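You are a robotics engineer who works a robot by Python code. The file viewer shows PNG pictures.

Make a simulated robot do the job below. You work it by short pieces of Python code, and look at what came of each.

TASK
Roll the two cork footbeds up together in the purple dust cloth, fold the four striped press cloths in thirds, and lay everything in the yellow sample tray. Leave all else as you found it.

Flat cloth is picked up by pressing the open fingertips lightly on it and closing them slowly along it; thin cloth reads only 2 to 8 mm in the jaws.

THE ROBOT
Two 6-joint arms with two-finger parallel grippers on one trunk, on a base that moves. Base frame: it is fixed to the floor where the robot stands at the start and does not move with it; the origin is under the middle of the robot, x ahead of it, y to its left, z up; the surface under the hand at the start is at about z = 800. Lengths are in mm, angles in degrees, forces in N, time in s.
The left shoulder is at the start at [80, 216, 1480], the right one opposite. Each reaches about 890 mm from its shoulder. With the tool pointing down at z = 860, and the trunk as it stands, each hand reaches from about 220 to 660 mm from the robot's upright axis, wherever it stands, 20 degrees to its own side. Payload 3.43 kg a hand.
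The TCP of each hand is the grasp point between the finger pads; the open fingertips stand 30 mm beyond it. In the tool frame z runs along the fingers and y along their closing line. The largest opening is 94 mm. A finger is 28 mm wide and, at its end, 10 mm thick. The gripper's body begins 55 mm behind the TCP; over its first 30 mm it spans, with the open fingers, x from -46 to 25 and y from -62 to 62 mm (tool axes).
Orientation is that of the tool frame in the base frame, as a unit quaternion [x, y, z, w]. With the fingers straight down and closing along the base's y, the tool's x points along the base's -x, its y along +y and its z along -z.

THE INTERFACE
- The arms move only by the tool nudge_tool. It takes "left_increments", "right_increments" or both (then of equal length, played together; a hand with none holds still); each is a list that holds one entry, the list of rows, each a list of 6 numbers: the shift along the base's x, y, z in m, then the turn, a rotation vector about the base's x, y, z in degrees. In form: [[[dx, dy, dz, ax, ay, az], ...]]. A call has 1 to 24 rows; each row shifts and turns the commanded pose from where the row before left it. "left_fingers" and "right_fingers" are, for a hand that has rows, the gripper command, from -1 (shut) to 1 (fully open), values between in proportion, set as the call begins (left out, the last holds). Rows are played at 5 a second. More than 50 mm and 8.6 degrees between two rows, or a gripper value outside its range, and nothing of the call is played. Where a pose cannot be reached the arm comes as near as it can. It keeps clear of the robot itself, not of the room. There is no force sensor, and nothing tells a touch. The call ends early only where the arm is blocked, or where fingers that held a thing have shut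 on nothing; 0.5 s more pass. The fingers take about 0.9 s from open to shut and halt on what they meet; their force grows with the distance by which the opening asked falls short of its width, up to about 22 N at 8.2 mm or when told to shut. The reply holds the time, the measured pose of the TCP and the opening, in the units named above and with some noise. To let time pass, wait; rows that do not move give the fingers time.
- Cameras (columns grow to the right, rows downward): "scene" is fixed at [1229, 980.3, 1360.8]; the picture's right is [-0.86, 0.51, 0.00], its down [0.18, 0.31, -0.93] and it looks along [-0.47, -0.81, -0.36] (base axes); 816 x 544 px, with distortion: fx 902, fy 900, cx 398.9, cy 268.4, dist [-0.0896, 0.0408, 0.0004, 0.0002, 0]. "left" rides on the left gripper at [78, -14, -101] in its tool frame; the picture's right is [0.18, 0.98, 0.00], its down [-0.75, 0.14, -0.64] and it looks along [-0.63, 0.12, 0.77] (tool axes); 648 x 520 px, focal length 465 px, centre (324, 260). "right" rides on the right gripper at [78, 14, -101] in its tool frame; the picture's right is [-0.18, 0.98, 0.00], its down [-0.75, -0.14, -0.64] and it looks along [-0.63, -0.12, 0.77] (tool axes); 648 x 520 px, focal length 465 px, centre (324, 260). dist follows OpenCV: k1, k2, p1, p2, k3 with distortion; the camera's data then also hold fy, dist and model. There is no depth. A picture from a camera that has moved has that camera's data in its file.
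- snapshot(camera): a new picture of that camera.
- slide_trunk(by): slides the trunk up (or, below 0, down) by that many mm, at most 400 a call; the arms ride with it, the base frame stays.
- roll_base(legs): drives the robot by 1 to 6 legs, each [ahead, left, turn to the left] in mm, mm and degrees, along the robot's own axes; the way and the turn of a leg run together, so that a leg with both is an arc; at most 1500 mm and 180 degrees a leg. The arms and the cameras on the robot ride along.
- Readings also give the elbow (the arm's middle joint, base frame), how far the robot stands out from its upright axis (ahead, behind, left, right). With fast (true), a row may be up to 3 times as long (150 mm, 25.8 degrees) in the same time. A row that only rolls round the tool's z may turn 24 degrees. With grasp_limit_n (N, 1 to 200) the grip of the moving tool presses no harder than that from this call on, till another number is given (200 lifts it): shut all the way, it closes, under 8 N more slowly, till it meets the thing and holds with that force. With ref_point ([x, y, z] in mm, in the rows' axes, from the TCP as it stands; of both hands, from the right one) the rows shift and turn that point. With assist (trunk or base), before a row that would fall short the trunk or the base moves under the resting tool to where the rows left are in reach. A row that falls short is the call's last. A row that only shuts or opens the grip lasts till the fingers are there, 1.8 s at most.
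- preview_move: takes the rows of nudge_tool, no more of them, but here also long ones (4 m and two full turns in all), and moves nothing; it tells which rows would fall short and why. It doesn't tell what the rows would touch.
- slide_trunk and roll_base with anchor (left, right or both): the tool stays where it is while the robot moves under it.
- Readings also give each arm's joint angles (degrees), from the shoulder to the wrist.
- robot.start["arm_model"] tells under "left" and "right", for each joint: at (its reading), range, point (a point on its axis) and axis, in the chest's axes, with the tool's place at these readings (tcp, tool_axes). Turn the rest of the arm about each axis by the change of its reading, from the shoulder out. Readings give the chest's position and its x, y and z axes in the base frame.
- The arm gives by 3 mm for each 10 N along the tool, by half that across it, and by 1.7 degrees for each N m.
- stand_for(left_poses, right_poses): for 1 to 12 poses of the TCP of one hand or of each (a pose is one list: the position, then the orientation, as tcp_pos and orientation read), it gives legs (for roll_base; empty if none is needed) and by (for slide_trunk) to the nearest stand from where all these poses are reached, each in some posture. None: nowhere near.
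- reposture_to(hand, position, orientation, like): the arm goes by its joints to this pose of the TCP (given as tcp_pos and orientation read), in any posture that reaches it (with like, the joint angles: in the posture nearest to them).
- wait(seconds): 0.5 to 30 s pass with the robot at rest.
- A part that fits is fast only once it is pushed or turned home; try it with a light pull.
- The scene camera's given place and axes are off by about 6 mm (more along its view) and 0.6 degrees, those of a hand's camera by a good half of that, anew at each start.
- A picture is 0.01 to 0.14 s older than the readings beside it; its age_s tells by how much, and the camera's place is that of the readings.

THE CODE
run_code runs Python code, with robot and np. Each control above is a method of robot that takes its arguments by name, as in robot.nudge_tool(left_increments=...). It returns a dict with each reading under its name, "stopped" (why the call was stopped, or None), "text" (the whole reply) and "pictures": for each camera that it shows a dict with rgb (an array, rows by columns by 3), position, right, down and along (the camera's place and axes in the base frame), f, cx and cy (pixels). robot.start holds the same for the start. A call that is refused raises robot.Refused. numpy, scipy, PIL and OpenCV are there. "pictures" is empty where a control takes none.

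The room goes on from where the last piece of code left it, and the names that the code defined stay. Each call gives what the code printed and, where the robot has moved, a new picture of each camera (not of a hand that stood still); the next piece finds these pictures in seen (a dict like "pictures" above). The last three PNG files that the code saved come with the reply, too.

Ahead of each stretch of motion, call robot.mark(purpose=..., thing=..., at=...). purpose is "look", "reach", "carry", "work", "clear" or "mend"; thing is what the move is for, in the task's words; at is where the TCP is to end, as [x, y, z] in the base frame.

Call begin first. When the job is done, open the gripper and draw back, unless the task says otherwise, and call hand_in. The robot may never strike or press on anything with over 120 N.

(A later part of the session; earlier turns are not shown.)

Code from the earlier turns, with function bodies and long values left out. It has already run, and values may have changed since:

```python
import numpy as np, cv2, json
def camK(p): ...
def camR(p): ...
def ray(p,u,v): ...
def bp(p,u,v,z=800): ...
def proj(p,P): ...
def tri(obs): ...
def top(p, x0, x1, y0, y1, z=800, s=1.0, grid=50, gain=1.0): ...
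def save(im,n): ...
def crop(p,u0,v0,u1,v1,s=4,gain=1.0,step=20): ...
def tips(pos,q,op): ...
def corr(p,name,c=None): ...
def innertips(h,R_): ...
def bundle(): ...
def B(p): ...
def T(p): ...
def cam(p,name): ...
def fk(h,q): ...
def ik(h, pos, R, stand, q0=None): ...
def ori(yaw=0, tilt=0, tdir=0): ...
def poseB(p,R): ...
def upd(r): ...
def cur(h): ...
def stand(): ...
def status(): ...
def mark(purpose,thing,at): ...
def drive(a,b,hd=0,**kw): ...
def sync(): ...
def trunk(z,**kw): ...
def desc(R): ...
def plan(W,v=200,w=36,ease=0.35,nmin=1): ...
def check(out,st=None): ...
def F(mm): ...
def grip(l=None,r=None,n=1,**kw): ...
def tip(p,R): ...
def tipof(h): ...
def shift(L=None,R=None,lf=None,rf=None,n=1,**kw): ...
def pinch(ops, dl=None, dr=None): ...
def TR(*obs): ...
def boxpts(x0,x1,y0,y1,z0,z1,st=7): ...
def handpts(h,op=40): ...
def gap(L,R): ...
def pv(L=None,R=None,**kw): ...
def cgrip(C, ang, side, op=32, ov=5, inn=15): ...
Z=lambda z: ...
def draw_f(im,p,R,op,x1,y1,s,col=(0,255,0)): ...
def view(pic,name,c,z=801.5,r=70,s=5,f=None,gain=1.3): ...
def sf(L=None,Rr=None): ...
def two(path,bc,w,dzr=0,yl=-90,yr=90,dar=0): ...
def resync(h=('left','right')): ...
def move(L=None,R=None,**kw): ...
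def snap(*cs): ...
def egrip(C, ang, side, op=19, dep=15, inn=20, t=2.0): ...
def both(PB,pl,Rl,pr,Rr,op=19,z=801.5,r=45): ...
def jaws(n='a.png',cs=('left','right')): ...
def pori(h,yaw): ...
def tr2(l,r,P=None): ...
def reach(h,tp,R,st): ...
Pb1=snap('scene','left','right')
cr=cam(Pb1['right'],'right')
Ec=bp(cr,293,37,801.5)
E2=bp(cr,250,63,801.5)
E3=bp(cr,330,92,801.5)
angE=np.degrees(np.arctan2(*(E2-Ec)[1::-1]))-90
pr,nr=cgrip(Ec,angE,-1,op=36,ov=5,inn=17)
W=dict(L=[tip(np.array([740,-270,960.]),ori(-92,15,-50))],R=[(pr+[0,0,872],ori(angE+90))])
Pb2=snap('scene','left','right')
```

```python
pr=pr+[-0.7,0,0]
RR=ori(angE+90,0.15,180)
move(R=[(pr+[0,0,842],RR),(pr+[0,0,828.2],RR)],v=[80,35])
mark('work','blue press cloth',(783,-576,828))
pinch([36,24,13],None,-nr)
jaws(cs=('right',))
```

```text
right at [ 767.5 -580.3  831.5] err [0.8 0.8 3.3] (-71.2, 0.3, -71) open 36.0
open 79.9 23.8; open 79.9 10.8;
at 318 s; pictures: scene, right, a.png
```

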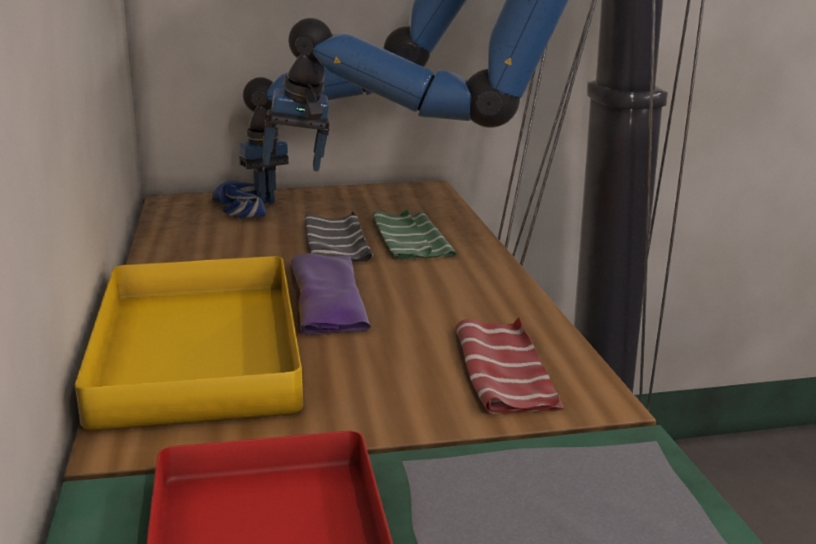

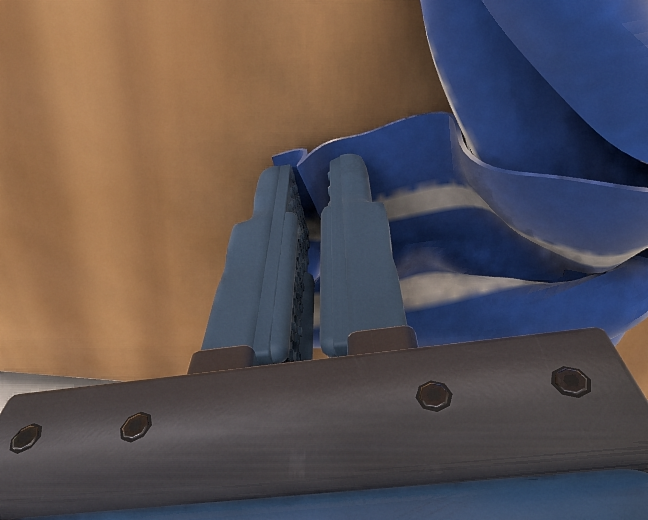

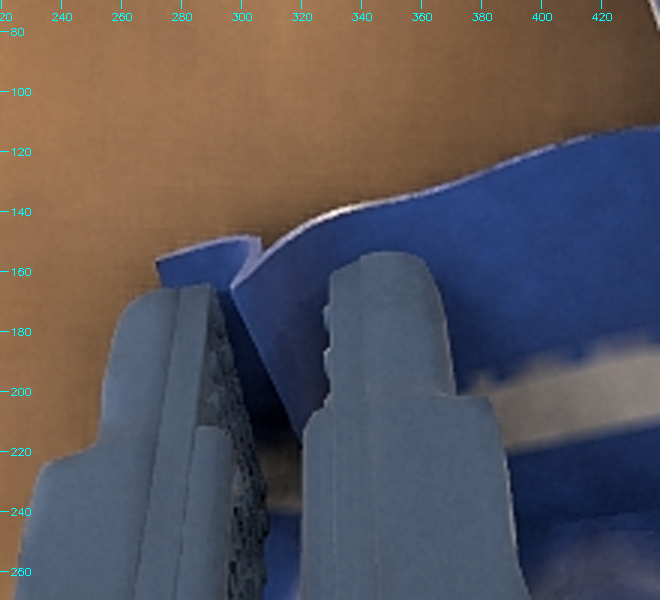

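```python
pinch([13,0],None,-nr)
for cz in (1439,1475):
    st=(208.5,-297.5,0,cz)
    for tp,t in [((820,-450,1200),45),((820,-450,1200),60),((860,-450,1200),50),((820,-450,1230),60),((780,-450,1200),60)]:
        print(cz,tp,t,reach('right',tp,ori(90,t,0),st))
    for tp,t,d in [((815,-230,985),65,-90),((815,-400,975),80,-90),((815,-400,975),70,-70),((815,-400,975),60,-60)]:
        print('  L',tp,t,d,reach('left',tp,ori(d,t,d),st))
```

```text
open 79.9 3.2; 
1439 (820, -450, 1200) 45 (0.0, array([ -10,   22,  126,   -7, -103,  -85]))
1439 (820, -450, 1200) 60 (0.0, array([-11,  11, 130, -10, -82, -83]))
1439 (860, -450, 1200) 50 (0.0, array([ -9,  23, 120,  -7, -93, -84]))
1439 (820, -450, 1230) 60 (0.0, array([-11,  15, 132,  -9, -88, -84]))
1439 (780, -450, 1200) 60 (0.0, array([-12,   6, 137, -11, -84, -83]))
  L (815, -230, 985) 65 -90 (0.0, array([  7,  31,  55,  64, -94, -97]))
  L (815, -400, 975) 80 -90 (0.0, array([  -9,   41,   23,   85,  -77, -115]))
  L (815, -400, 975) 70 -70 (0.0, array([-14,  18,  69,  68, -57, -80]))
  L (815, -400, 975) 60 -60 (0.0, array([-18,  15,  81,  46, -53, -55]))
1475 (820, -450, 1200) 45 (0.0, array([-10,  18, 124,  -7, -97, -84]))
1475 (820, -450, 1200) 60 (0.0, array([-11,   7, 127, -10, -75, -82]))
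1475 (860, -450, 1200) 50 (0.0, array([ -9,  19, 118,  -7, -87, -84]))
1475 (820, -450, 1230) 60 (0.0, array([-11,  11, 130, -10, -81, -83]))
1475 (780, -450, 1200) 60 (0.0, array([-12,   2, 134, -11, -77, -81]))
  L (815, -230, 985) 65 -90 (0.0, array([   7,   33,   44,   64,  -91, -105]))
  L (815, -400, 975) 80 -90 (14.4, array([ -10,   43,   12,   87,  -74, -123]))
  L (815, -400, 975) 70 -70 (0.0, array([-14,  20,  60,  73, -55, -88]))
  L (815, -400, 975) 60 -60 (0.0, array([-18,  15,  74,  50, -49, -62]))
at 319 s; pictures: scene, right
```

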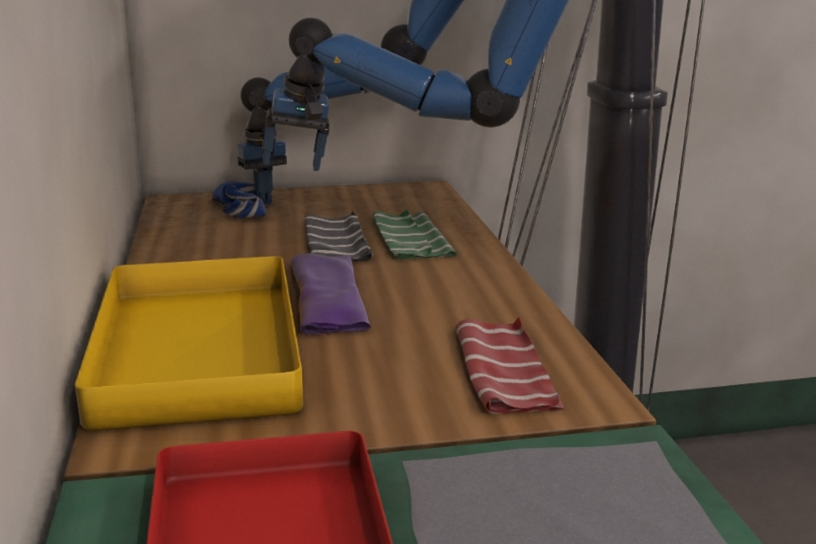

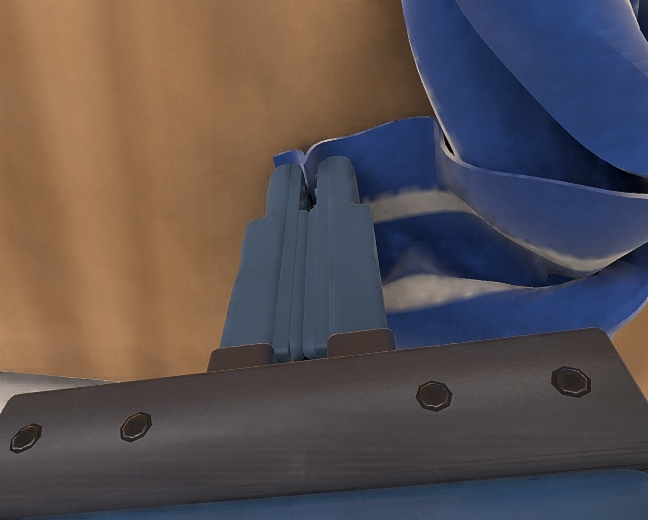

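```python
mark('carry','blue press cloth',(806,-460,1243))
Rp=[tip(np.array([787,-565,890.]),ori(-62)),tip(np.array([800,-520,1020.]),ori(-5,18,0)),tip(np.array([820,-480,1150.]),ori(50,38,0)),tip(np.array([830,-460,1225.]),ori(90,52,0))]
Lp=[tip(np.array([750,-260,965.]),ori(-90,22,-60)),tip(np.array([770,-245,975.]),ori(-87,38,-75)),tip(np.array([790,-235,985.]),ori(-84,52,-80)),tip(np.array([800,-230,990.]),ori(-82,62,-82))]
pv(L=Lp,R=Rp); move(L=Lp,R=Rp,lf=F(70),v=160,w=42)
Pb3=snap('scene','left','right')
save(crop(Pb3['scene'],150,0,400,260,4,gain=1.5),'s.png')
```

```text
rows 27 gaps [184, 185, 185, 191, 203, 221, 225, 230, 229, 234, 242, 250, 261, 275] 277
min b {'left': -299, 'right': -639}
left at [ 797.1 -203.9 1004.2] err [ 0.8 -0.1  0.1] (-81.9, 61.7, -82) open 69.8
right at [ 806.9 -460.3 1242.9] err [ 0.6 -0.3 -0.6] (89.9, 52.0, 0) open 3.2
at 325 s; pictures: scene, right, left, s.png
```

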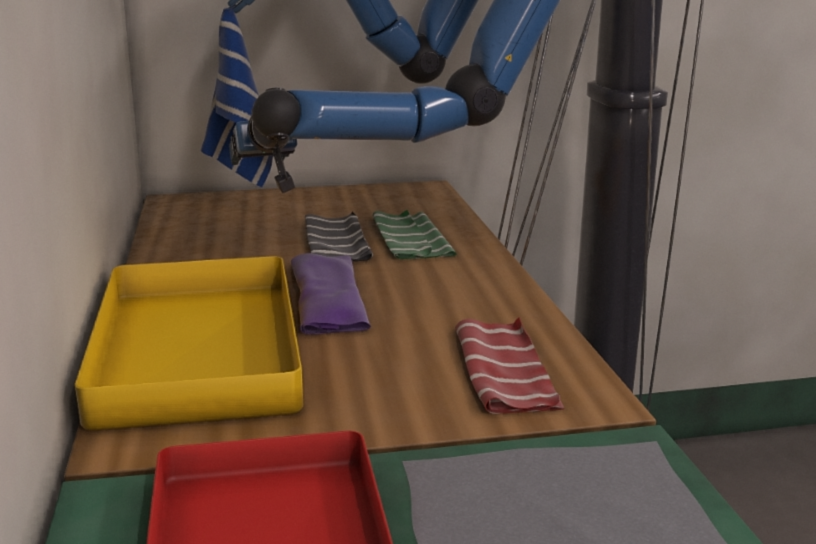

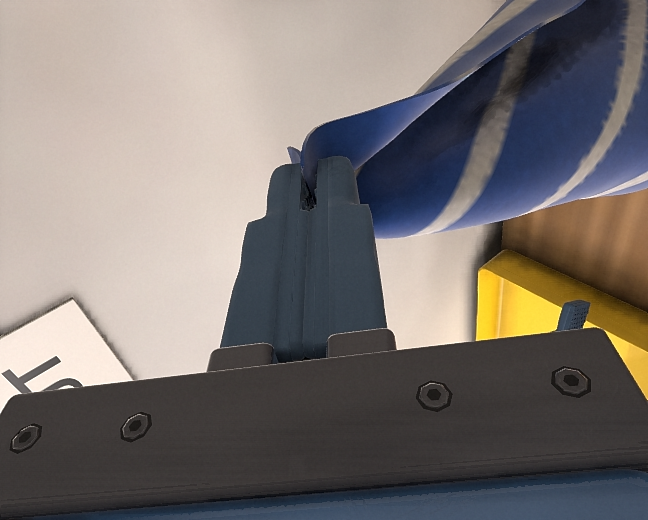

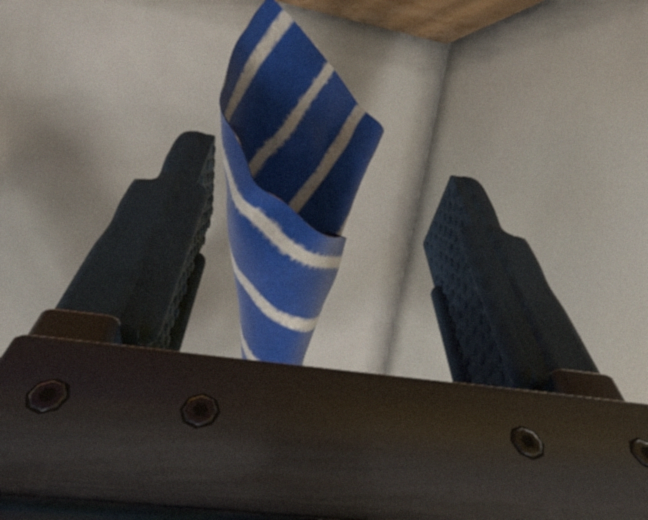

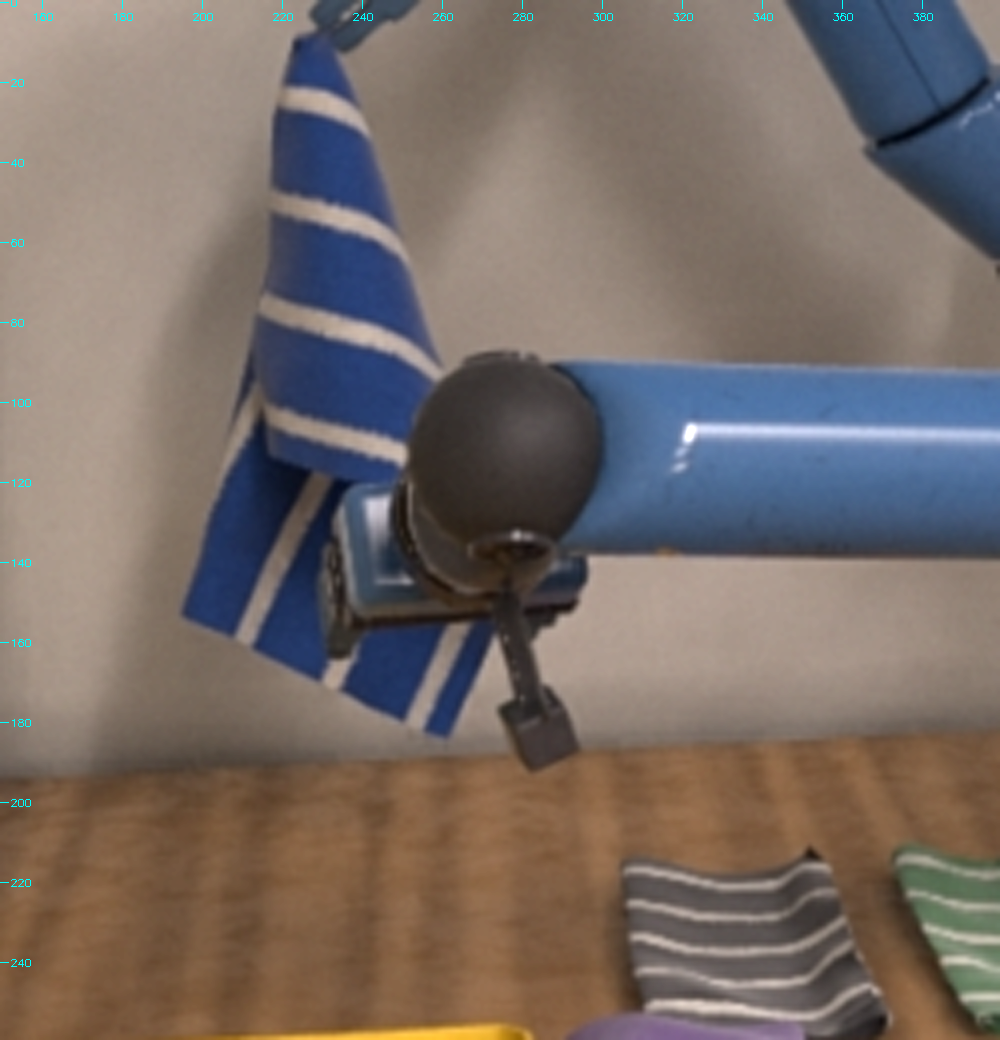

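```python
P=Pb3
save(crop(P['left'],200,0,400,370,3,gain=1.7),'a.png'); save(crop(P['scene'],190,60,280,135,10,gain=1.6),'b.png')
print('F',TR((P,'left',346,237),(P,'scene',216.8,113.5)))
print('s4 end',TR((P,'left',340,263),(P,'scene',215.5,103)))
print('s3 end',TR((P,'left',316,325),(P,'scene',214.5,75.5)))
print('G',TR((P,'left',384,130),(P,'scene',195,153.5)))
cs=cam(P['scene'],'scene'); cl=cam(P['left'],'left')
print(cl['position'],cs['position'])
```

```text
[ 866.8 -417.6 1029.7] [array([-1.3,  0.8]), array([-0.4,  0.4])]
F [ 866.81403558 -417.58672464 1029.71834428]
[ 867.3 -420.8 1050.1] [array([-0.2,  0.1]), array([-0.1,  0.1])]
s4 end [ 867.31587064 -420.78437649 1050.0894017 ]
[ 862.5 -429.9 1102.9] [array([ 4.3, -1.5]), array([ 1.7, -0.9])]
s3 end [ 862.53505085 -429.90637874 1102.94727458]
[ 916.3 -509.5  935.6] [array([ 1.9, -2.7]), array([ 0.5, -1.4])]
G [ 916.28424431 -509.50363422  935.58004545]
[764.91974757 -86.59844783 982.18411685] [ 827.05473749 1327.18123481 1360.90833721]
at 325 s; pictures: a.png, b.png
```

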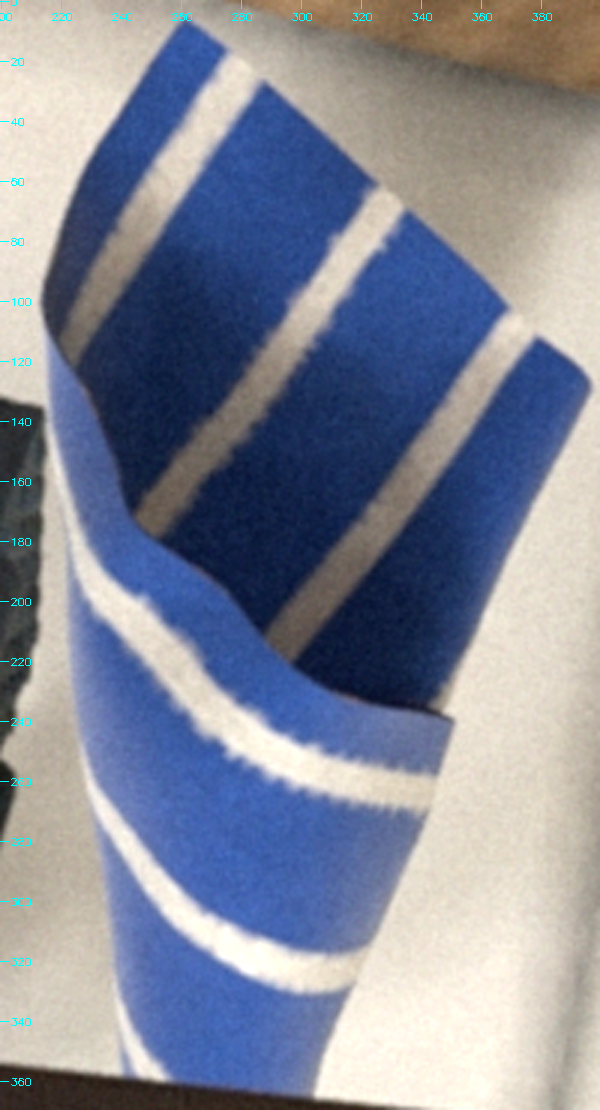

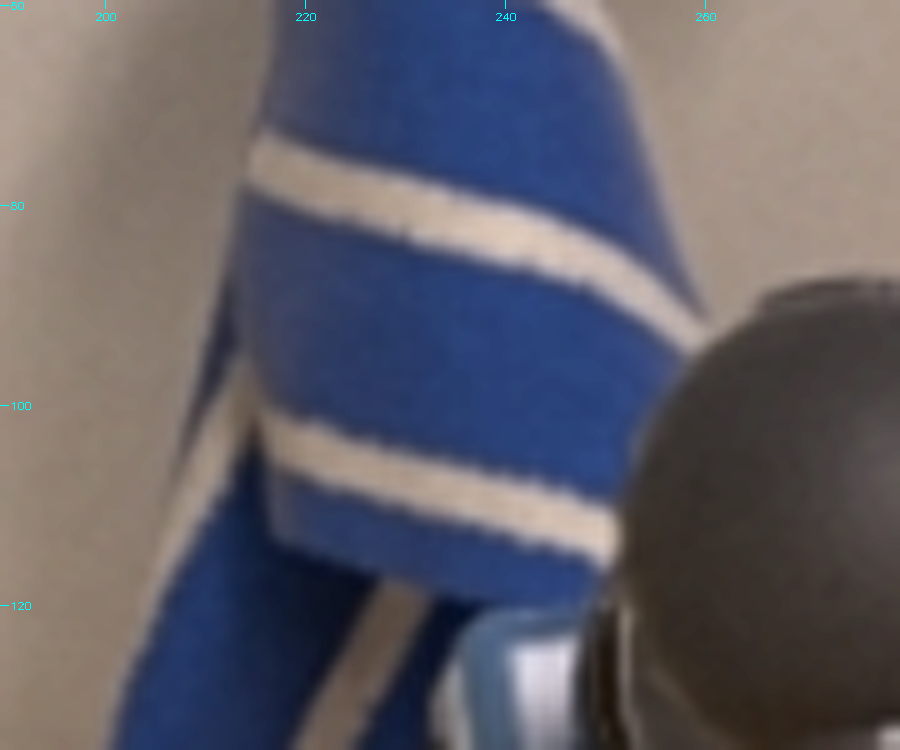

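```python
def ray(c,u,v):
    o=np.array(c['position']); p1=bp(c,u,v,o[2]-100); p2=bp(c,u,v,o[2]+100)
    for d in (p1-o,p2-o):
        if d@np.array(c['along'])>0: return o,d/np.linalg.norm(d)
def curve(c1,px,c2,poly,t0=200,t1=520):
    poly=np.array(poly,float); dense=np.vstack([np.linspace(a,b,40) for a,b in zip(poly[:-1],poly[1:])]); out=[]
    for u,v in px:
        o,d=ray(c1,u,v); ts=np.arange(t0,t1,0.5); best=None
        for t in ts:
            q=np.array(proj(c2,o+t*d)).ravel()[:2]; e=np.min(np.linalg.norm(dense-q,axis=1))
            if best is None or e<best[0]: best=(e,o+t*d)
        out.append(best); print((u,v),np.round(best[1],1),round(best[0],2))
    return out
_=curve(cl,[(346,237),(335,235.5),(322,233),(310,228),(297,220),(285,207),(272,195),(258,185),(245,174)],cs,[(216.8,113.5),(222,115.5),(228,117.3),(240,119.3),(250,120.5),(260,122)])
print('stripe')
_=curve(cl,[(340,263),(325,261),(310,258),(295,251),(280,241),(265,225),(250,209),(235,197)],cs,[(215.5,103),(222,105.5),(230,107.5),(240,110),(250,113),(258,116)])
print('stripe3')
_=curve(cl,[(316,325),(302,326),(285,322),(270,314),(255,299),(240,275)],cs,[(214.5,75.5),(222,78.7),(232,81.5),(242,84),(250,87),(260,93)])
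```

```text
Traceback (most recent call last):
  File "code140", line 2, in ray
    o=np.array(c['position']); p1=bp(c,u,v,o[2]-100); p2=bp(c,u,v,o[2]+100)
                                  ~~^^^^^^^^^^^^^^^^
  File "code2", line 12, in bp
    r=ray(p,u,v); o=np.array(p['position'],float); return o+r*(z-o[2])/r[2]
  File "code140", line 2, in ray
    o=np.array(c['position']); p1=bp(c,u,v,o[2]-100); p2=bp(c,u,v,o[2]+100)
                                  ~~^^^^^^^^^^^^^^^^
  File "code2", line 12, in bp
    r=ray(p,u,v); o=np.array(p['position'],float); return o+r*(z-o[2])/r[2]
RecursionError: maximum recursion depth exceeded
at 325 s; pictures: none, as the robot has not moved
```

```python
import cv2
print({k:(v if k!='rgb' else None) for k,v in cs.items()})
def ray(p,u,v):
    if p.get('dist') is not None:
        K=np.array([[p['f'],0,p['cx']],[0,p.get('fy',p['f']),p['cy']],[0,0,1.]])
        x,y=cv2.undistortPoints(np.array([[[u,v]]],float),K,np.array(p['dist'],float))[0,0]
    else:
        x=(u-p['cx'])/p['f']; y=(v-p['cy'])/p.get('fy',p['f'])
    d=np.array(p['along'],float)+x*np.array(p['right'],float)+y*np.array(p['down'],float)
    return d/np.linalg.norm(d)
print(bp(cs,456,254,803),'was 450.884 -172.674'); print(TR((P,'left',346,237),(P,'scene',216.8,113.5)),'was 866.814 -417.587 1029.718')
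def curve(c1,px,c2,poly,t0=200,t1=520):
    poly=np.array(poly,float); dense=np.vstack([np.linspace(a,b,40) for a,b in zip(poly[:-1],poly[1:])]); out=[]
    for u,v in px:
        o=np.array(c1['position']); d=ray(c1,u,v); best=None
        for t in np.arange(t0,t1,0.5):
            q=np.array(proj(c2,o+t*d)).ravel()[:2]; e=np.min(np.linalg.norm(dense-q,axis=1))
            if best is None or e<best[0]: best=(e,o+t*d)
        out.append(best); print((u,v),np.round(best[1],1),round(best[0],2))
    return out
_=curve(cl,[(346,237),(335,235.5),(322,233),(310,228),(297,220),(285,207),(272,195),(258,185),(245,174)],cs,[(216.8,113.5),(222,115.5),(228,117.3),(240,119.3),(250,120.5),(260,122)])
print('stripe')
_=curve(cl,[(340,263),(325,261),(310,258),(295,251),(280,241),(265,225),(250,209),(235,197)],cs,[(215.5,103),(222,105.5),(230,107.5),(240,110),(250,113),(258,116)])
print('stripe3')
_=curve(cl,[(316,325),(302,326),(285,322),(270,314),(255,299),(240,275)],cs,[(214.5,75.5),(222,78.7),(232,81.5),(242,84),(250,87),(260,93)])
```

```text
{'position': array([ 827.05473749, 1327.18123481, 1360.90833721]), 'right': array([-0.98397548,  0.17829196, -0.00205913]), 'down': array([ 0.0651781 ,  0.34891421, -0.93488539]), 'along': array([-0.16596409, -0.92003851, -0.35494375]), 'f': 902.0, 'cx': 398.9, 'cy': 268.4, 'fy': 900.0, 'dist': array([-0.0896,  0.0408,  0.0004,  0.0002,  0.    ]), 'model': 'radial', 'age_s': 0.112, 'rgb': None}
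[ 450.88415653 -172.67418289  803.        ] was 450.884 -172.674
[ 866.8 -417.6 1029.7] [array([-1.3,  0.8]), array([-0.4,  0.4])]
[ 866.81403558 -417.58672464 1029.71834428] was 866.814 -417.587 1029.718
(346, 237) [ 867.6 -417.4 1029. ] 1.15
(335, 235.5) [ 856.8 -409.7 1027.8] 0.04
(322, 233) [ 844.  -398.3 1025.6] 0.03
(310, 228) [ 835.3 -400.1 1023.5] 0.01
(297, 220) [ 826.8 -407.5 1020. ] 0.1
(285, 207) [ 821.  -431.6 1014.4] 0.09
(272, 195) [ 813.1 -454.  1008.5] 0.05
(258, 185) [ 803.  -471.6 1003.4] 0.02
(245, 174) [ 793.  -493.9  997.1] 0.01
stripe
(340, 263) [ 867.5 -420.7 1050. ] 0.2
(325, 261) [ 851.2 -404.9 1046.5] 0.05
(310, 258) [ 838.1 -397.7 1044.1] 0.07
(295, 251) [ 826.9 -398.2 1040.5] 0.03
(280, 241) [ 816.6 -404.5 1035.9] 0.09
(265, 225) [ 807.2 -424.8 1028.8] 0.06
(250, 209) [ 796.8 -445.6 1020.9] 0.04
(235, 197) [ 785.2 -459.6 1014.7] 0.93
stripe3
(316, 325) [ 854.6 -413.1 1098.5] 0.06
(302, 326) [ 840.9 -400.7 1095.6] 0.0
(285, 322) [ 827.1 -396.4 1092. ] 0.11
(270, 314) [ 816.2 -399.7 1088.1] 0.12
(255, 299) [ 805.8 -412.7 1082. ] 0.05
(240, 275) [ 795.2 -439.6 1072. ] 0.08
at 325 s; pictures: none, as the robot has not moved
```

```python
st=(208.5,-297.5,0,1439)
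status()
q0=np.array([-10,20,128,-8,-95,-84.])
for tp in [(830,-420,1225),(800,-380,1225)]:
  for tdir in (0,30,50,70):
    for yaw in (180,200,215):
        R_=ori(yaw,52,tdir); r_=ik('right',*tip(np.array(tp,float),R_),st,q0)
        print(tp,tdir,yaw,round(float(r_[1]),1),np.round(r_[0]).astype(int),'elbow',np.round(r_[2][2]).astype(int),'wrist',np.round(r_[2][4]).astype(int))
```

```text
left [ 797.1 -203.9 1004.2] (-81.9, 61.7, -82) open 69.8 q [6.8, 21.2, 0.0, 73.2, 61.6, -90.7, -85.6]
right [ 806.9 -460.3 1242.9] (89.9, 52.0, 0) open 3.2 q [-8.6, 21.5, 0.0, 127.9, -6.8, -97.5, -85.6]
stand [ 209.  -297.3    0.  1438.6] clock 324.3
(830, -420, 1225) 0 180 1.2 [ -15   22  126  -12  -97 -172] elbow [ 454 -470 1118] wrist [ 645 -420 1369]
(830, -420, 1225) 0 200 65.3 [ -20   19  125  -21  -91 -172] elbow [ 434 -460 1110] wrist [ 637 -385 1346]
(830, -420, 1225) 0 215 109.0 [ -25   15  122  -34  -80 -172] elbow [ 403 -459 1098] wrist [ 624 -353 1303]
(830, -420, 1225) 30 180 0.0 [   0   24  124   23  -99 -166] elbow [ 467 -513 1122] wrist [ 670 -513 1370]
(830, -420, 1225) 30 200 44.5 [  -2   25  125   20 -102 -172] elbow [ 473 -505 1126] wrist [ 665 -497 1382]
(830, -420, 1225) 30 215 93.8 [  -4   26  126   19 -104 -172] elbow [ 479 -499 1129] wrist [ 660 -485 1393]
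(830, -420, 1225) 50 180 0.0 [   7   28  115   43 -103 -161] elbow [ 492 -537 1138] wrist [ 711 -562 1370]
(830, -420, 1225) 50 200 27.8 [   5   29  116   41 -105 -172] elbow [ 496 -533 1141] wrist [ 705 -552 1382]
(830, -420, 1225) 50 215 74.5 [   4   30  119   40 -109 -172] elbow [ 503 -528 1145] wrist [ 696 -541 1400]
(830, -420, 1225) 70 180 0.0 [  10   35  101   56 -110 -156] elbow [ 524 -553 1165] wrist [ 767 -594 1370]
(830, -420, 1225) 70 200 12.8 [   9   35  103   55 -111 -172] elbow [ 524 -552 1165] wrist [ 762 -590 1375]
(830, -420, 1225) 70 215 57.7 [   8   35  107   55 -113 -172] elbow [ 526 -547 1165] wrist [ 747 -579 1394]
(800, -380, 1225) 0 180 0.0 [ -22   21  129  -18 -100 -169] elbow [ 438 -452 1113] wrist [ 615 -380 1370]
(800, -380, 1225) 0 200 53.9 [ -27   18  128  -25  -94 -172] elbow [ 419 -448 1106] wrist [ 607 -354 1347]
(800, -380, 1225) 0 215 97.9 [ -32   13  125  -36  -84 -172] elbow [ 389 -451 1095] wrist [ 592 -326 1308]
(800, -380, 1225) 30 180 0.0 [  -7   21  129   19 -100 -162] elbow [ 450 -494 1113] wrist [ 640 -473 1370]
(800, -380, 1225) 30 200 31.5 [  -8   22  130   16 -102 -172] elbow [ 454 -489 1116] wrist [ 636 -462 1377]
(800, -380, 1225) 30 215 81.0 [ -10   23  131   14 -104 -172] elbow [ 459 -481 1119] wrist [ 631 -450 1387]
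(800, -380, 1225) 50 180 0.0 [   1   25  121   39 -104 -156] elbow [ 474 -517 1126] wrist [ 681 -522 1370]
(800, -380, 1225) 50 200 13.7 [   1   25  122   38 -105 -172] elbow [ 477 -515 1128] wrist [ 678 -517 1376]
(800, -380, 1225) 50 215 60.4 [  -1   27  124   37 -109 -172] elbow [ 487 -509 1134] wrist [ 671 -506 1396]
(800, -380, 1225) 70 180 0.0 [   5   31  109   54 -110 -151] elbow [ 507 -533 1148] wrist [ 737 -554 1370]
(800, -380, 1225) 70 200 0.0 [   5   31  109   54 -110 -171] elbow [ 507 -533 1148] wrist [ 737 -554 1370]
(800, -380, 1225) 70 215 42.1 [   4   32  113   53 -113 -172] elbow [ 511 -529 1151] wrist [ 724 -543 1389]
at 325 s; pictures: none, as the robot has not moved
```

```python
mark('reach','blue press cloth',(752,-340,1048))
Rp=[tip(np.array([815,-425,1225.]),ori(143,52,32)),tip(np.array([800,-385,1225.]),ori(196,52,65))]
Lp=[tip(np.array([770,-220,1015.]),ori(-87,72,-87)),tip(np.array([750,-235,1040.]),ori(-92,80,-92))]
pv(L=Lp,R=Rp); move(L=Lp,R=Rp,lf=F(60),v=100,w=42)
Pb4=snap('scene','left','right'); status()
save(crop(Pb4['scene'],170,0,420,260,4,gain=1.5),'s.png')
```

```text
rows 16 gaps [277, 279, 284, 283, 281, 279, 277, 274, 271, 266, 259, 252, 245, 237, 229, 222, 220] 220
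min b {'left': -241, 'right': -615}
every row is in reach
left at [ 752.4 -205.4 1045.3] err [1.3 0.1 0.1] (-91.5, 79.8, -92) open 59.8
right at [ 790.9 -406.2 1243.1] err [ 0.8  0.2 -0.4] (-163.5, 52.3, 65) open 3.2
left [ 752.4 -205.4 1045.3] (-91.5, 79.8, -92) open 59.8 q [9.6, 19.8, 0.0, 71.8, 79.9, -101.3, -90.1]
right [ 790.9 -406.2 1243.1] (-163.5, 52.3, 65) open 3.2 q [5.1, 29.6, 0.0, 112.2, 51.8, -108.6, -169.1]
stand [ 208.8 -297.4    0.  1438.7] clock 329.1
at 330 s; pictures: scene, right, left, s.png
```

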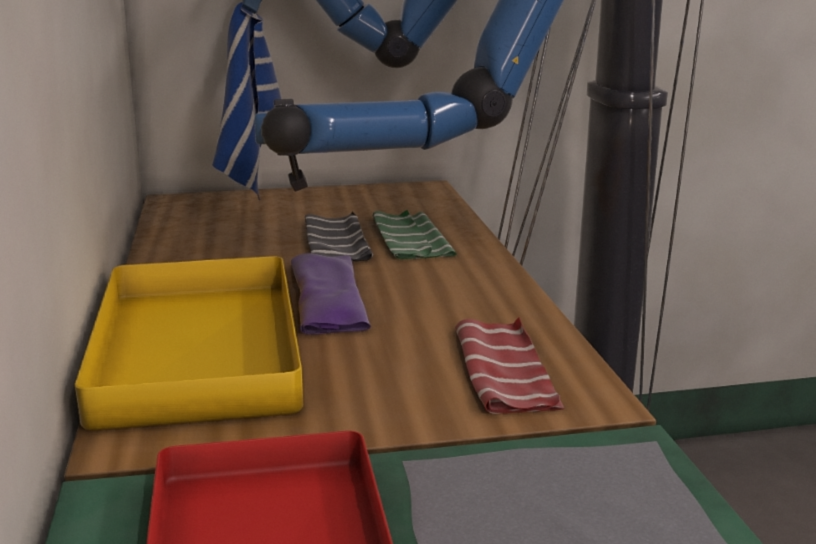

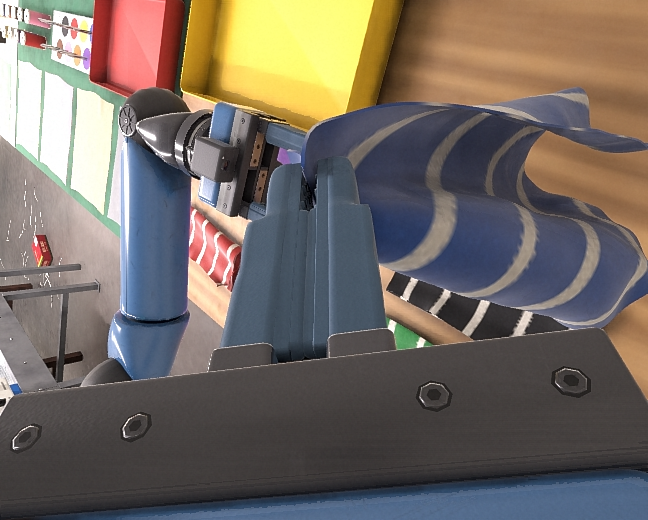

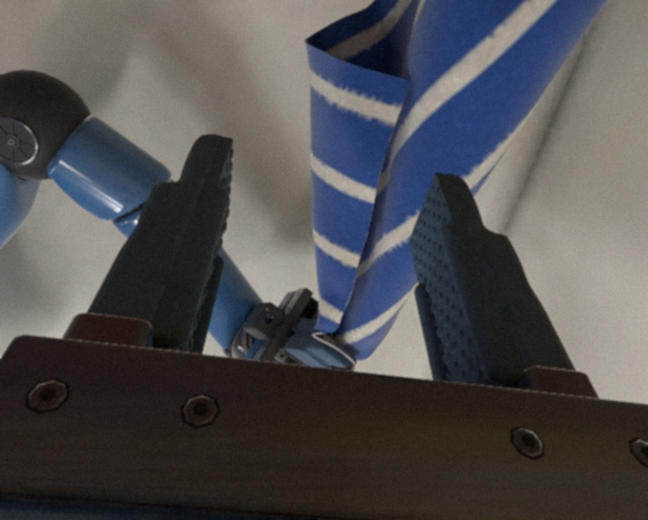

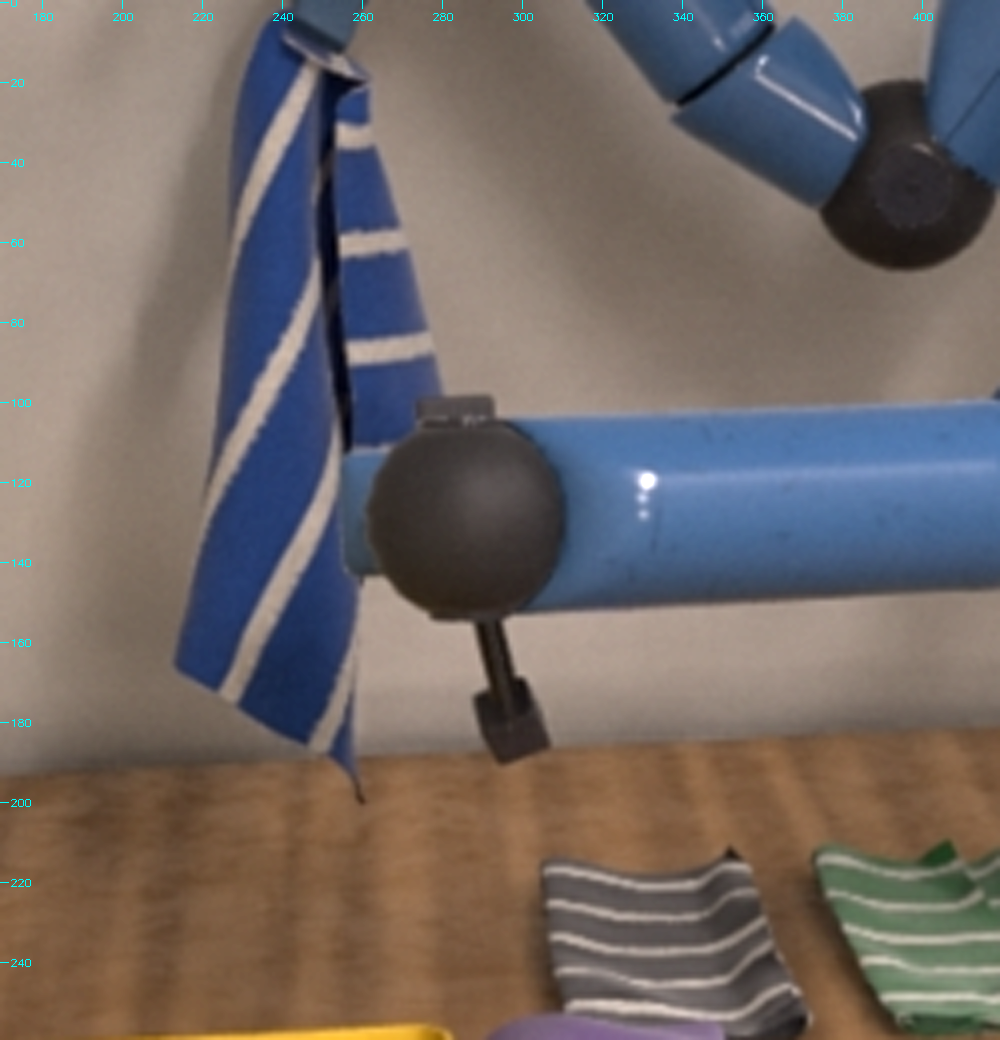

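```python
P=Pb4; cs=cam(P['scene'],'scene'); cl=cam(P['left'],'left'); cr=cam(P['right'],'right')
save(crop(P['left'],280,0,520,370,3,gain=1.8),'a.png'); save(crop(P['scene'],235,20,300,125,10,gain=1.6),'b.png'); save(crop(P['right'],290,60,648,350,3,gain=1.2),'c.png')
print('s3 end',TR((P,'left',376,196),(P,'scene',256,88)))
print('s2 end',TR((P,'left',359,262),(P,'scene',254.5,61)))
_=curve(cl,[(376,196),(360,190),(345,183),(330,174),(318,166),(312,160)],cs,[(256,88),(266,87),(277,85)],100,400)
```

```text
[ 791.  -363.1 1085. ] [array([-1.7,  0.3]), array([-0.5,  0.2])]
s3 end [ 791.04849581 -363.07041077 1084.99500631]
[ 791.5 -366.6 1134.2] [array([-2.1,  0.2]), array([-0.7,  0.3])]
s2 end [ 791.52995087 -366.58191159 1134.16331915]
(376, 196) [ 792.  -362.8 1084.5] 1.11
(360, 190) [ 782.5 -369.2 1084.9] 0.06
(345, 183) [ 773.1 -375.5 1084.3] 0.05
(330, 174) [ 763.6 -386.1 1083.9] 0.07
(318, 166) [ 755.5 -396.3 1083.4] 0.05
(312, 160) [ 751.1 -404.6 1082.7] 0.12
at 330 s; pictures: a.png, b.png, c.png
```

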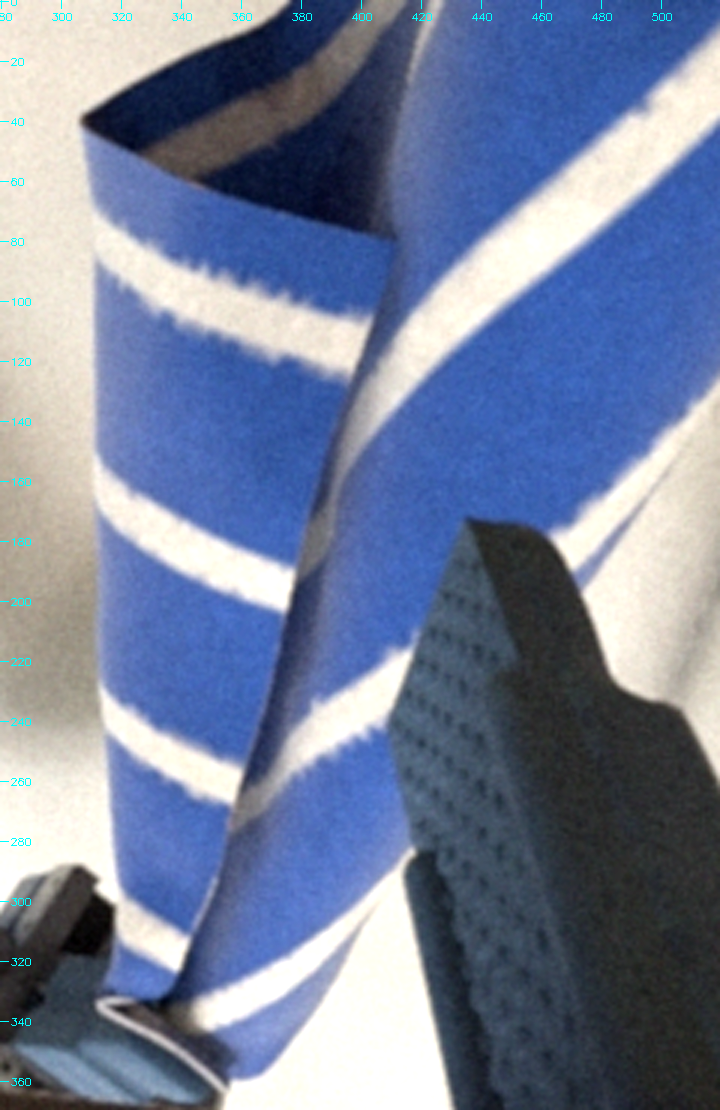

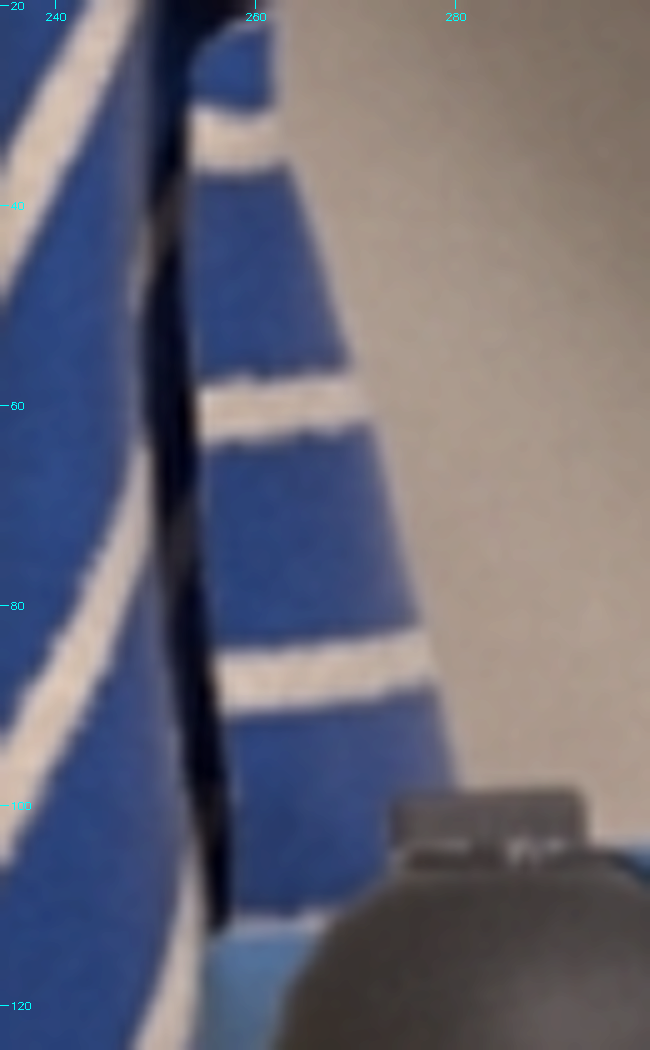

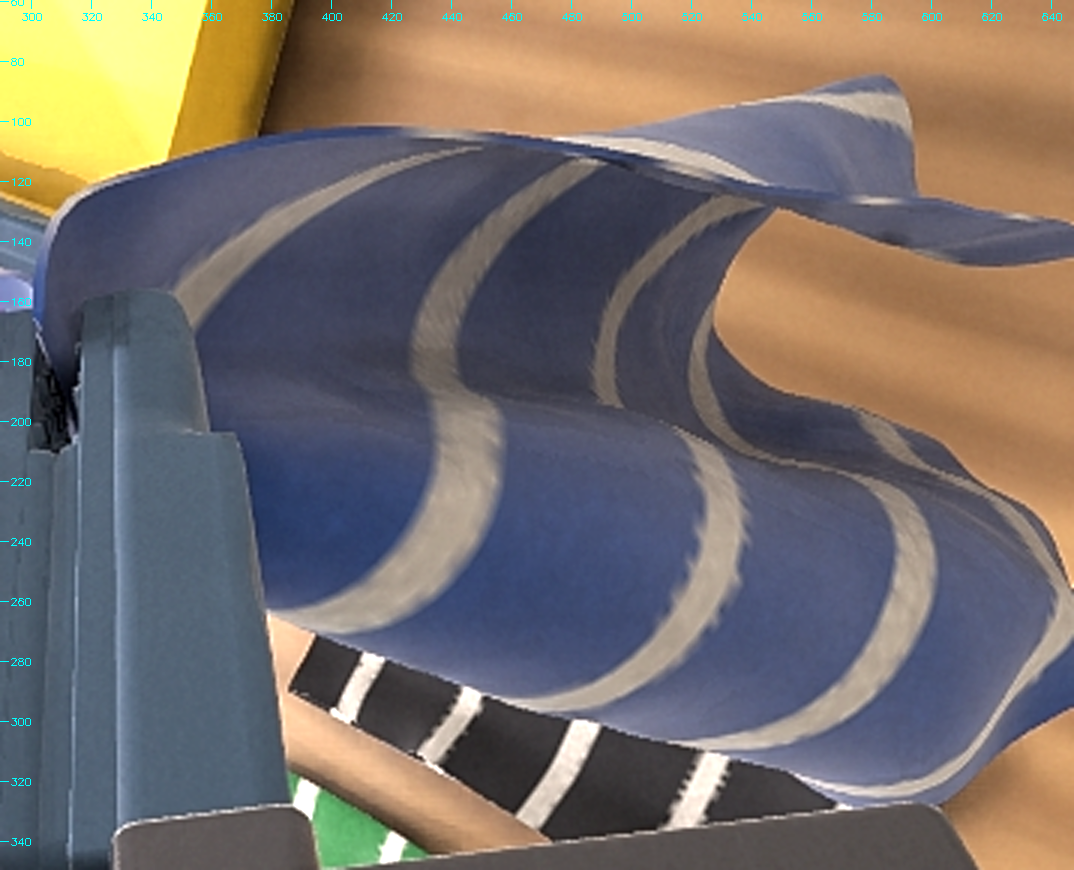

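```python
robot.wait(seconds=1.5)
Pb5=snap('scene','left','right'); P=Pb5
cs=cam(P['scene'],'scene'); cl=cam(P['left'],'left'); cr=cam(P['right'],'right')
save(crop(P['left'],280,0,620,370,3,gain=1.8),'a.png'); save(crop(P['scene'],200,0,300,210,5,gain=1.6),'b.png')
for tp in [(820,-370,1225),(850,-370,1225)]:
  for tilt in (52,62,72):
    for tdir,yaw in ((85,180),(100,190),(110,200)):
        R_=ori(yaw,tilt,tdir); r_=ik('right',*tip(np.array(tp,float),R_),st,np.array([5,30,112,52,-108,-160.]))
        print(tp,tilt,tdir,yaw,round(float(r_[1]),1),np.round(r_[0]).astype(int),'wrist',np.round(r_[2][4]).astype(int))
```

```text
(820, -370, 1225) 52 85 180 0.0 [   5   39   93   60 -114 -149] wrist [ 804 -554 1370]
(820, -370, 1225) 52 100 190 24.1 [   4   43   82   64 -115 -157] wrist [ 842 -555 1354]
(820, -370, 1225) 52 110 200 44.0 [   4   46   75   66 -115 -165] wrist [ 865 -550 1345]
(820, -370, 1225) 62 85 180 0.0 [   7   36   92   68 -108 -151] wrist [ 802 -577 1335]
(820, -370, 1225) 62 100 190 7.3 [   6   43   77   72 -115 -158] wrist [ 852 -575 1331]
(820, -370, 1225) 62 110 200 31.1 [   5   46   70   73 -115 -165] wrist [ 874 -567 1320]
(820, -370, 1225) 72 85 180 0.0 [   9   34   89   77 -103 -154] wrist [ 801 -593 1298]
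(820, -370, 1225) 72 100 190 0.0 [   8   43   72   80 -113 -160] wrist [ 859 -590 1298]
(820, -370, 1225) 72 110 200 20.0 [   6   46   64   81 -115 -167] wrist [ 883 -580 1290]
(850, -370, 1225) 52 85 180 0.0 [   4   43   85   58 -112 -153] wrist [ 834 -554 1370]
(850, -370, 1225) 52 100 190 14.8 [   4   49   72   61 -115 -161] wrist [ 877 -554 1361]
(850, -370, 1225) 52 110 200 33.3 [   3   54   60   61 -115 -172] wrist [ 907 -548 1352]
(850, -370, 1225) 62 85 180 0.0 [   7   41   84   67 -107 -155] wrist [ 832 -577 1335]
(850, -370, 1225) 62 100 190 0.0 [   6   49   66   69 -115 -163] wrist [ 886 -574 1335]
(850, -370, 1225) 62 110 200 22.4 [   5   54   56   69 -115 -172] wrist [ 912 -566 1325]
(850, -370, 1225) 72 85 180 0.0 [   8   38   81   76 -101 -158] wrist [ 831 -593 1298]
(850, -370, 1225) 72 100 190 0.0 [   7   48   62   78 -112 -165] wrist [ 889 -590 1298]
(850, -370, 1225) 72 110 200 14.7 [   6   53   51   77 -115 -172] wrist [ 914 -580 1296]
at 333 s; pictures: scene, a.png, b.png
```

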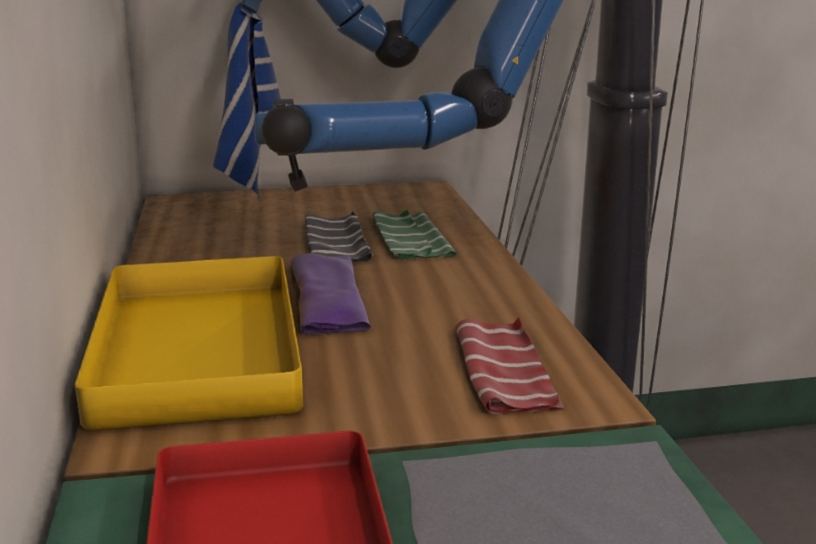

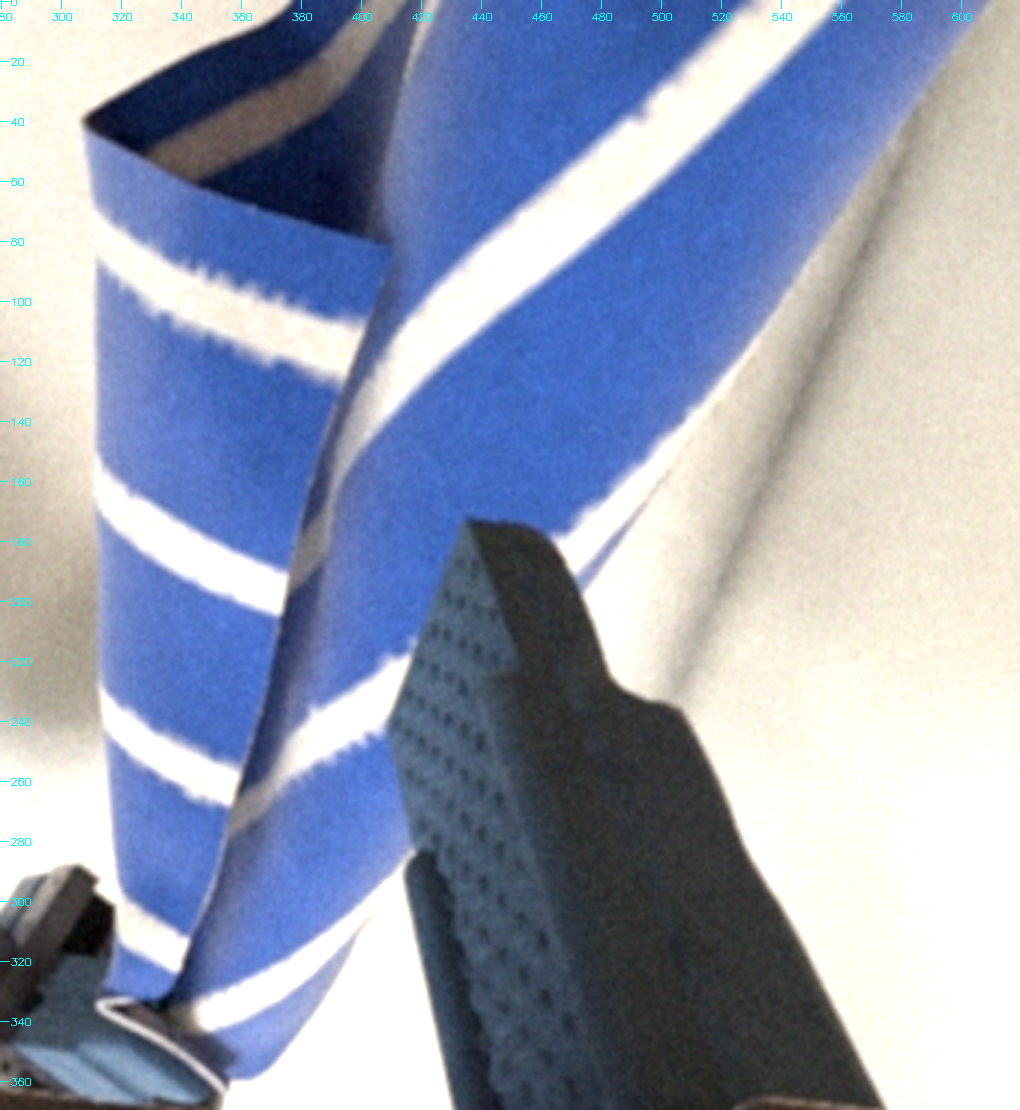

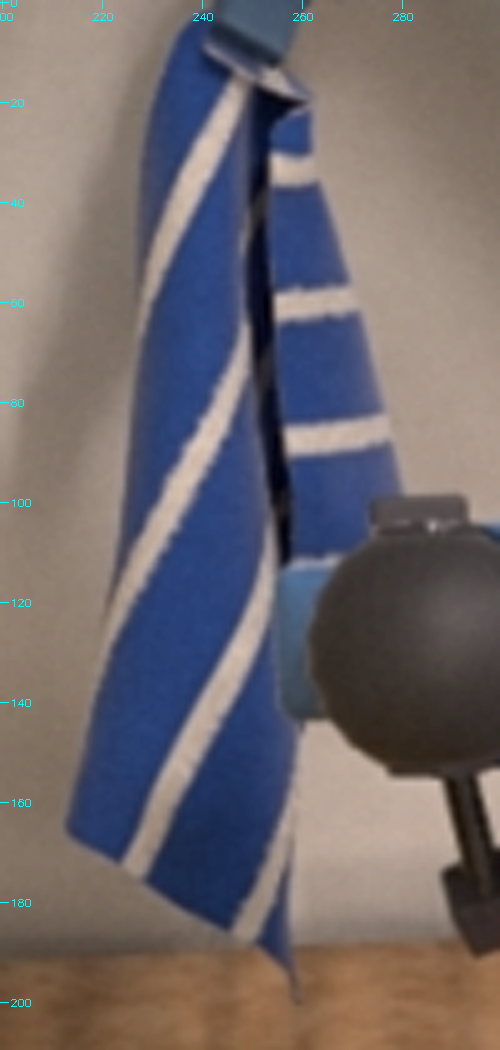

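```python
print('G panel stripe')
_=curve(cl,[(384,170),(392,150),(402,133),(420,113),(445,92),(475,65),(510,33),(540,6)],cs,[(255.5,100),(254,110),(250,121),(245,131),(240,141),(232,157),(226,173)],100,400)
print('upper stripe')
_=curve(cl,[(362,268),(372,256),(385,243),(400,230),(415,219),(480,182),(510,140)],cs,[(250,58),(248,68),(244,78),(238,91),(230,106),(222,122),(220,129)],100,400)
print('s3',TR((P,'left',376,197),(P,'scene',256,88)),'s2',TR((P,'left',359,263),(P,'scene',254.5,61)))
o=cl['position']
p3=TR((P,'left',376,197),(P,'scene',256,88))
for name,uv,dist in (('s4',(399,119),54),('F',(410,81),75)):
    d=ray(cl,*uv); b_=d@(p3-o); disc=b_**2-((p3-o)@(p3-o)-dist**2)
    print(name,o+d*(b_-np.sqrt(max(disc,0))),o+d*(b_+np.sqrt(max(disc,0))),disc)
print(TR((P,'left',399,119),(P,'scene',257.5,114)))
```

```text
G panel stripe
(384, 170) [ 791.  -354.9 1065.2] 0.84
(392, 150) [ 793.8 -361.5 1054.8] 0.08
(402, 133) [ 796.5 -359.8 1043.9] 0.08
(420, 113) [ 802.4 -355.8 1030.7] 0.03
(445, 92) [ 810.2 -348.4 1016.9] 0.09
(475, 65) [ 819.6 -343.9 1001.4] 0.08
(510, 33) [ 829.4 -339.3  984.7] 0.12
(540, 6) [ 837.1 -335.3  971.8] 0.05
upper stripe
(362, 268) [ 796.7 -370.7 1140.2] 0.76
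(372, 256) [ 800.8 -369.  1128.9] 0.06
(385, 243) [ 805.7 -364.3 1115.5] 0.11
(400, 230) [ 811.9 -361.  1103.2] 0.07
(415, 219) [ 817.9 -357.1 1092.6] 0.15
(480, 182) [ 840.5 -337.4 1056.8] 0.16
(510, 140) [ 852.5 -347.7 1034. ] 0.18
[ 791.  -362.1 1085.2] [array([-1.5,  0.3]), array([-0.5,  0.2])]
[ 791.5 -365.6 1134.3] [array([-2. ,  0.2]), array([-0.7,  0.2])]
s3 [ 790.98886358 -362.0509414  1085.19578116] s2 [ 791.4793825  -365.57370377 1134.3217667 ]
[ 791.  -362.1 1085.2] [array([-1.5,  0.3]), array([-0.5,  0.2])]
s4 [ 789.83718056 -345.07908484 1033.94512545] [ 799.88395194 -395.07410954 1043.40645514] 672.4892173262779
F [ 788.97187945 -338.55494638 1013.99978413] [ 801.23969088 -399.0473545  1020.76608337] 963.9033608161408
[ 791.2 -357.7 1037. ] [array([-2.4,  0.8]), array([-0.6,  0.4])]
[ 791.17829849 -357.7052735  1037.00187554]
at 333 s; pictures: none, as the robot has not moved
```

```python
RL=ori(-96,82,-96)
W=dict(L=[tip(np.array([779,-322,1035.]),RL)])
pv(**W); move(**W,lf=F(38),v=100)
Pb6=snap('scene','left','right'); P=Pb6
save(crop(P['left'],200,0,520,370,3,gain=1.8),'a.png')
```

```text
rows 5 gaps [220, 215, 202, 184, 172, 169] 169
min b {'left': -327}
every row is in reach
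left at [ 782.9 -292.4 1039. ] err [ 0.8  0.1 -0.2] (-95.3, 81.6, -96) open 37.8
at 334 s; pictures: scene, left, a.png
```

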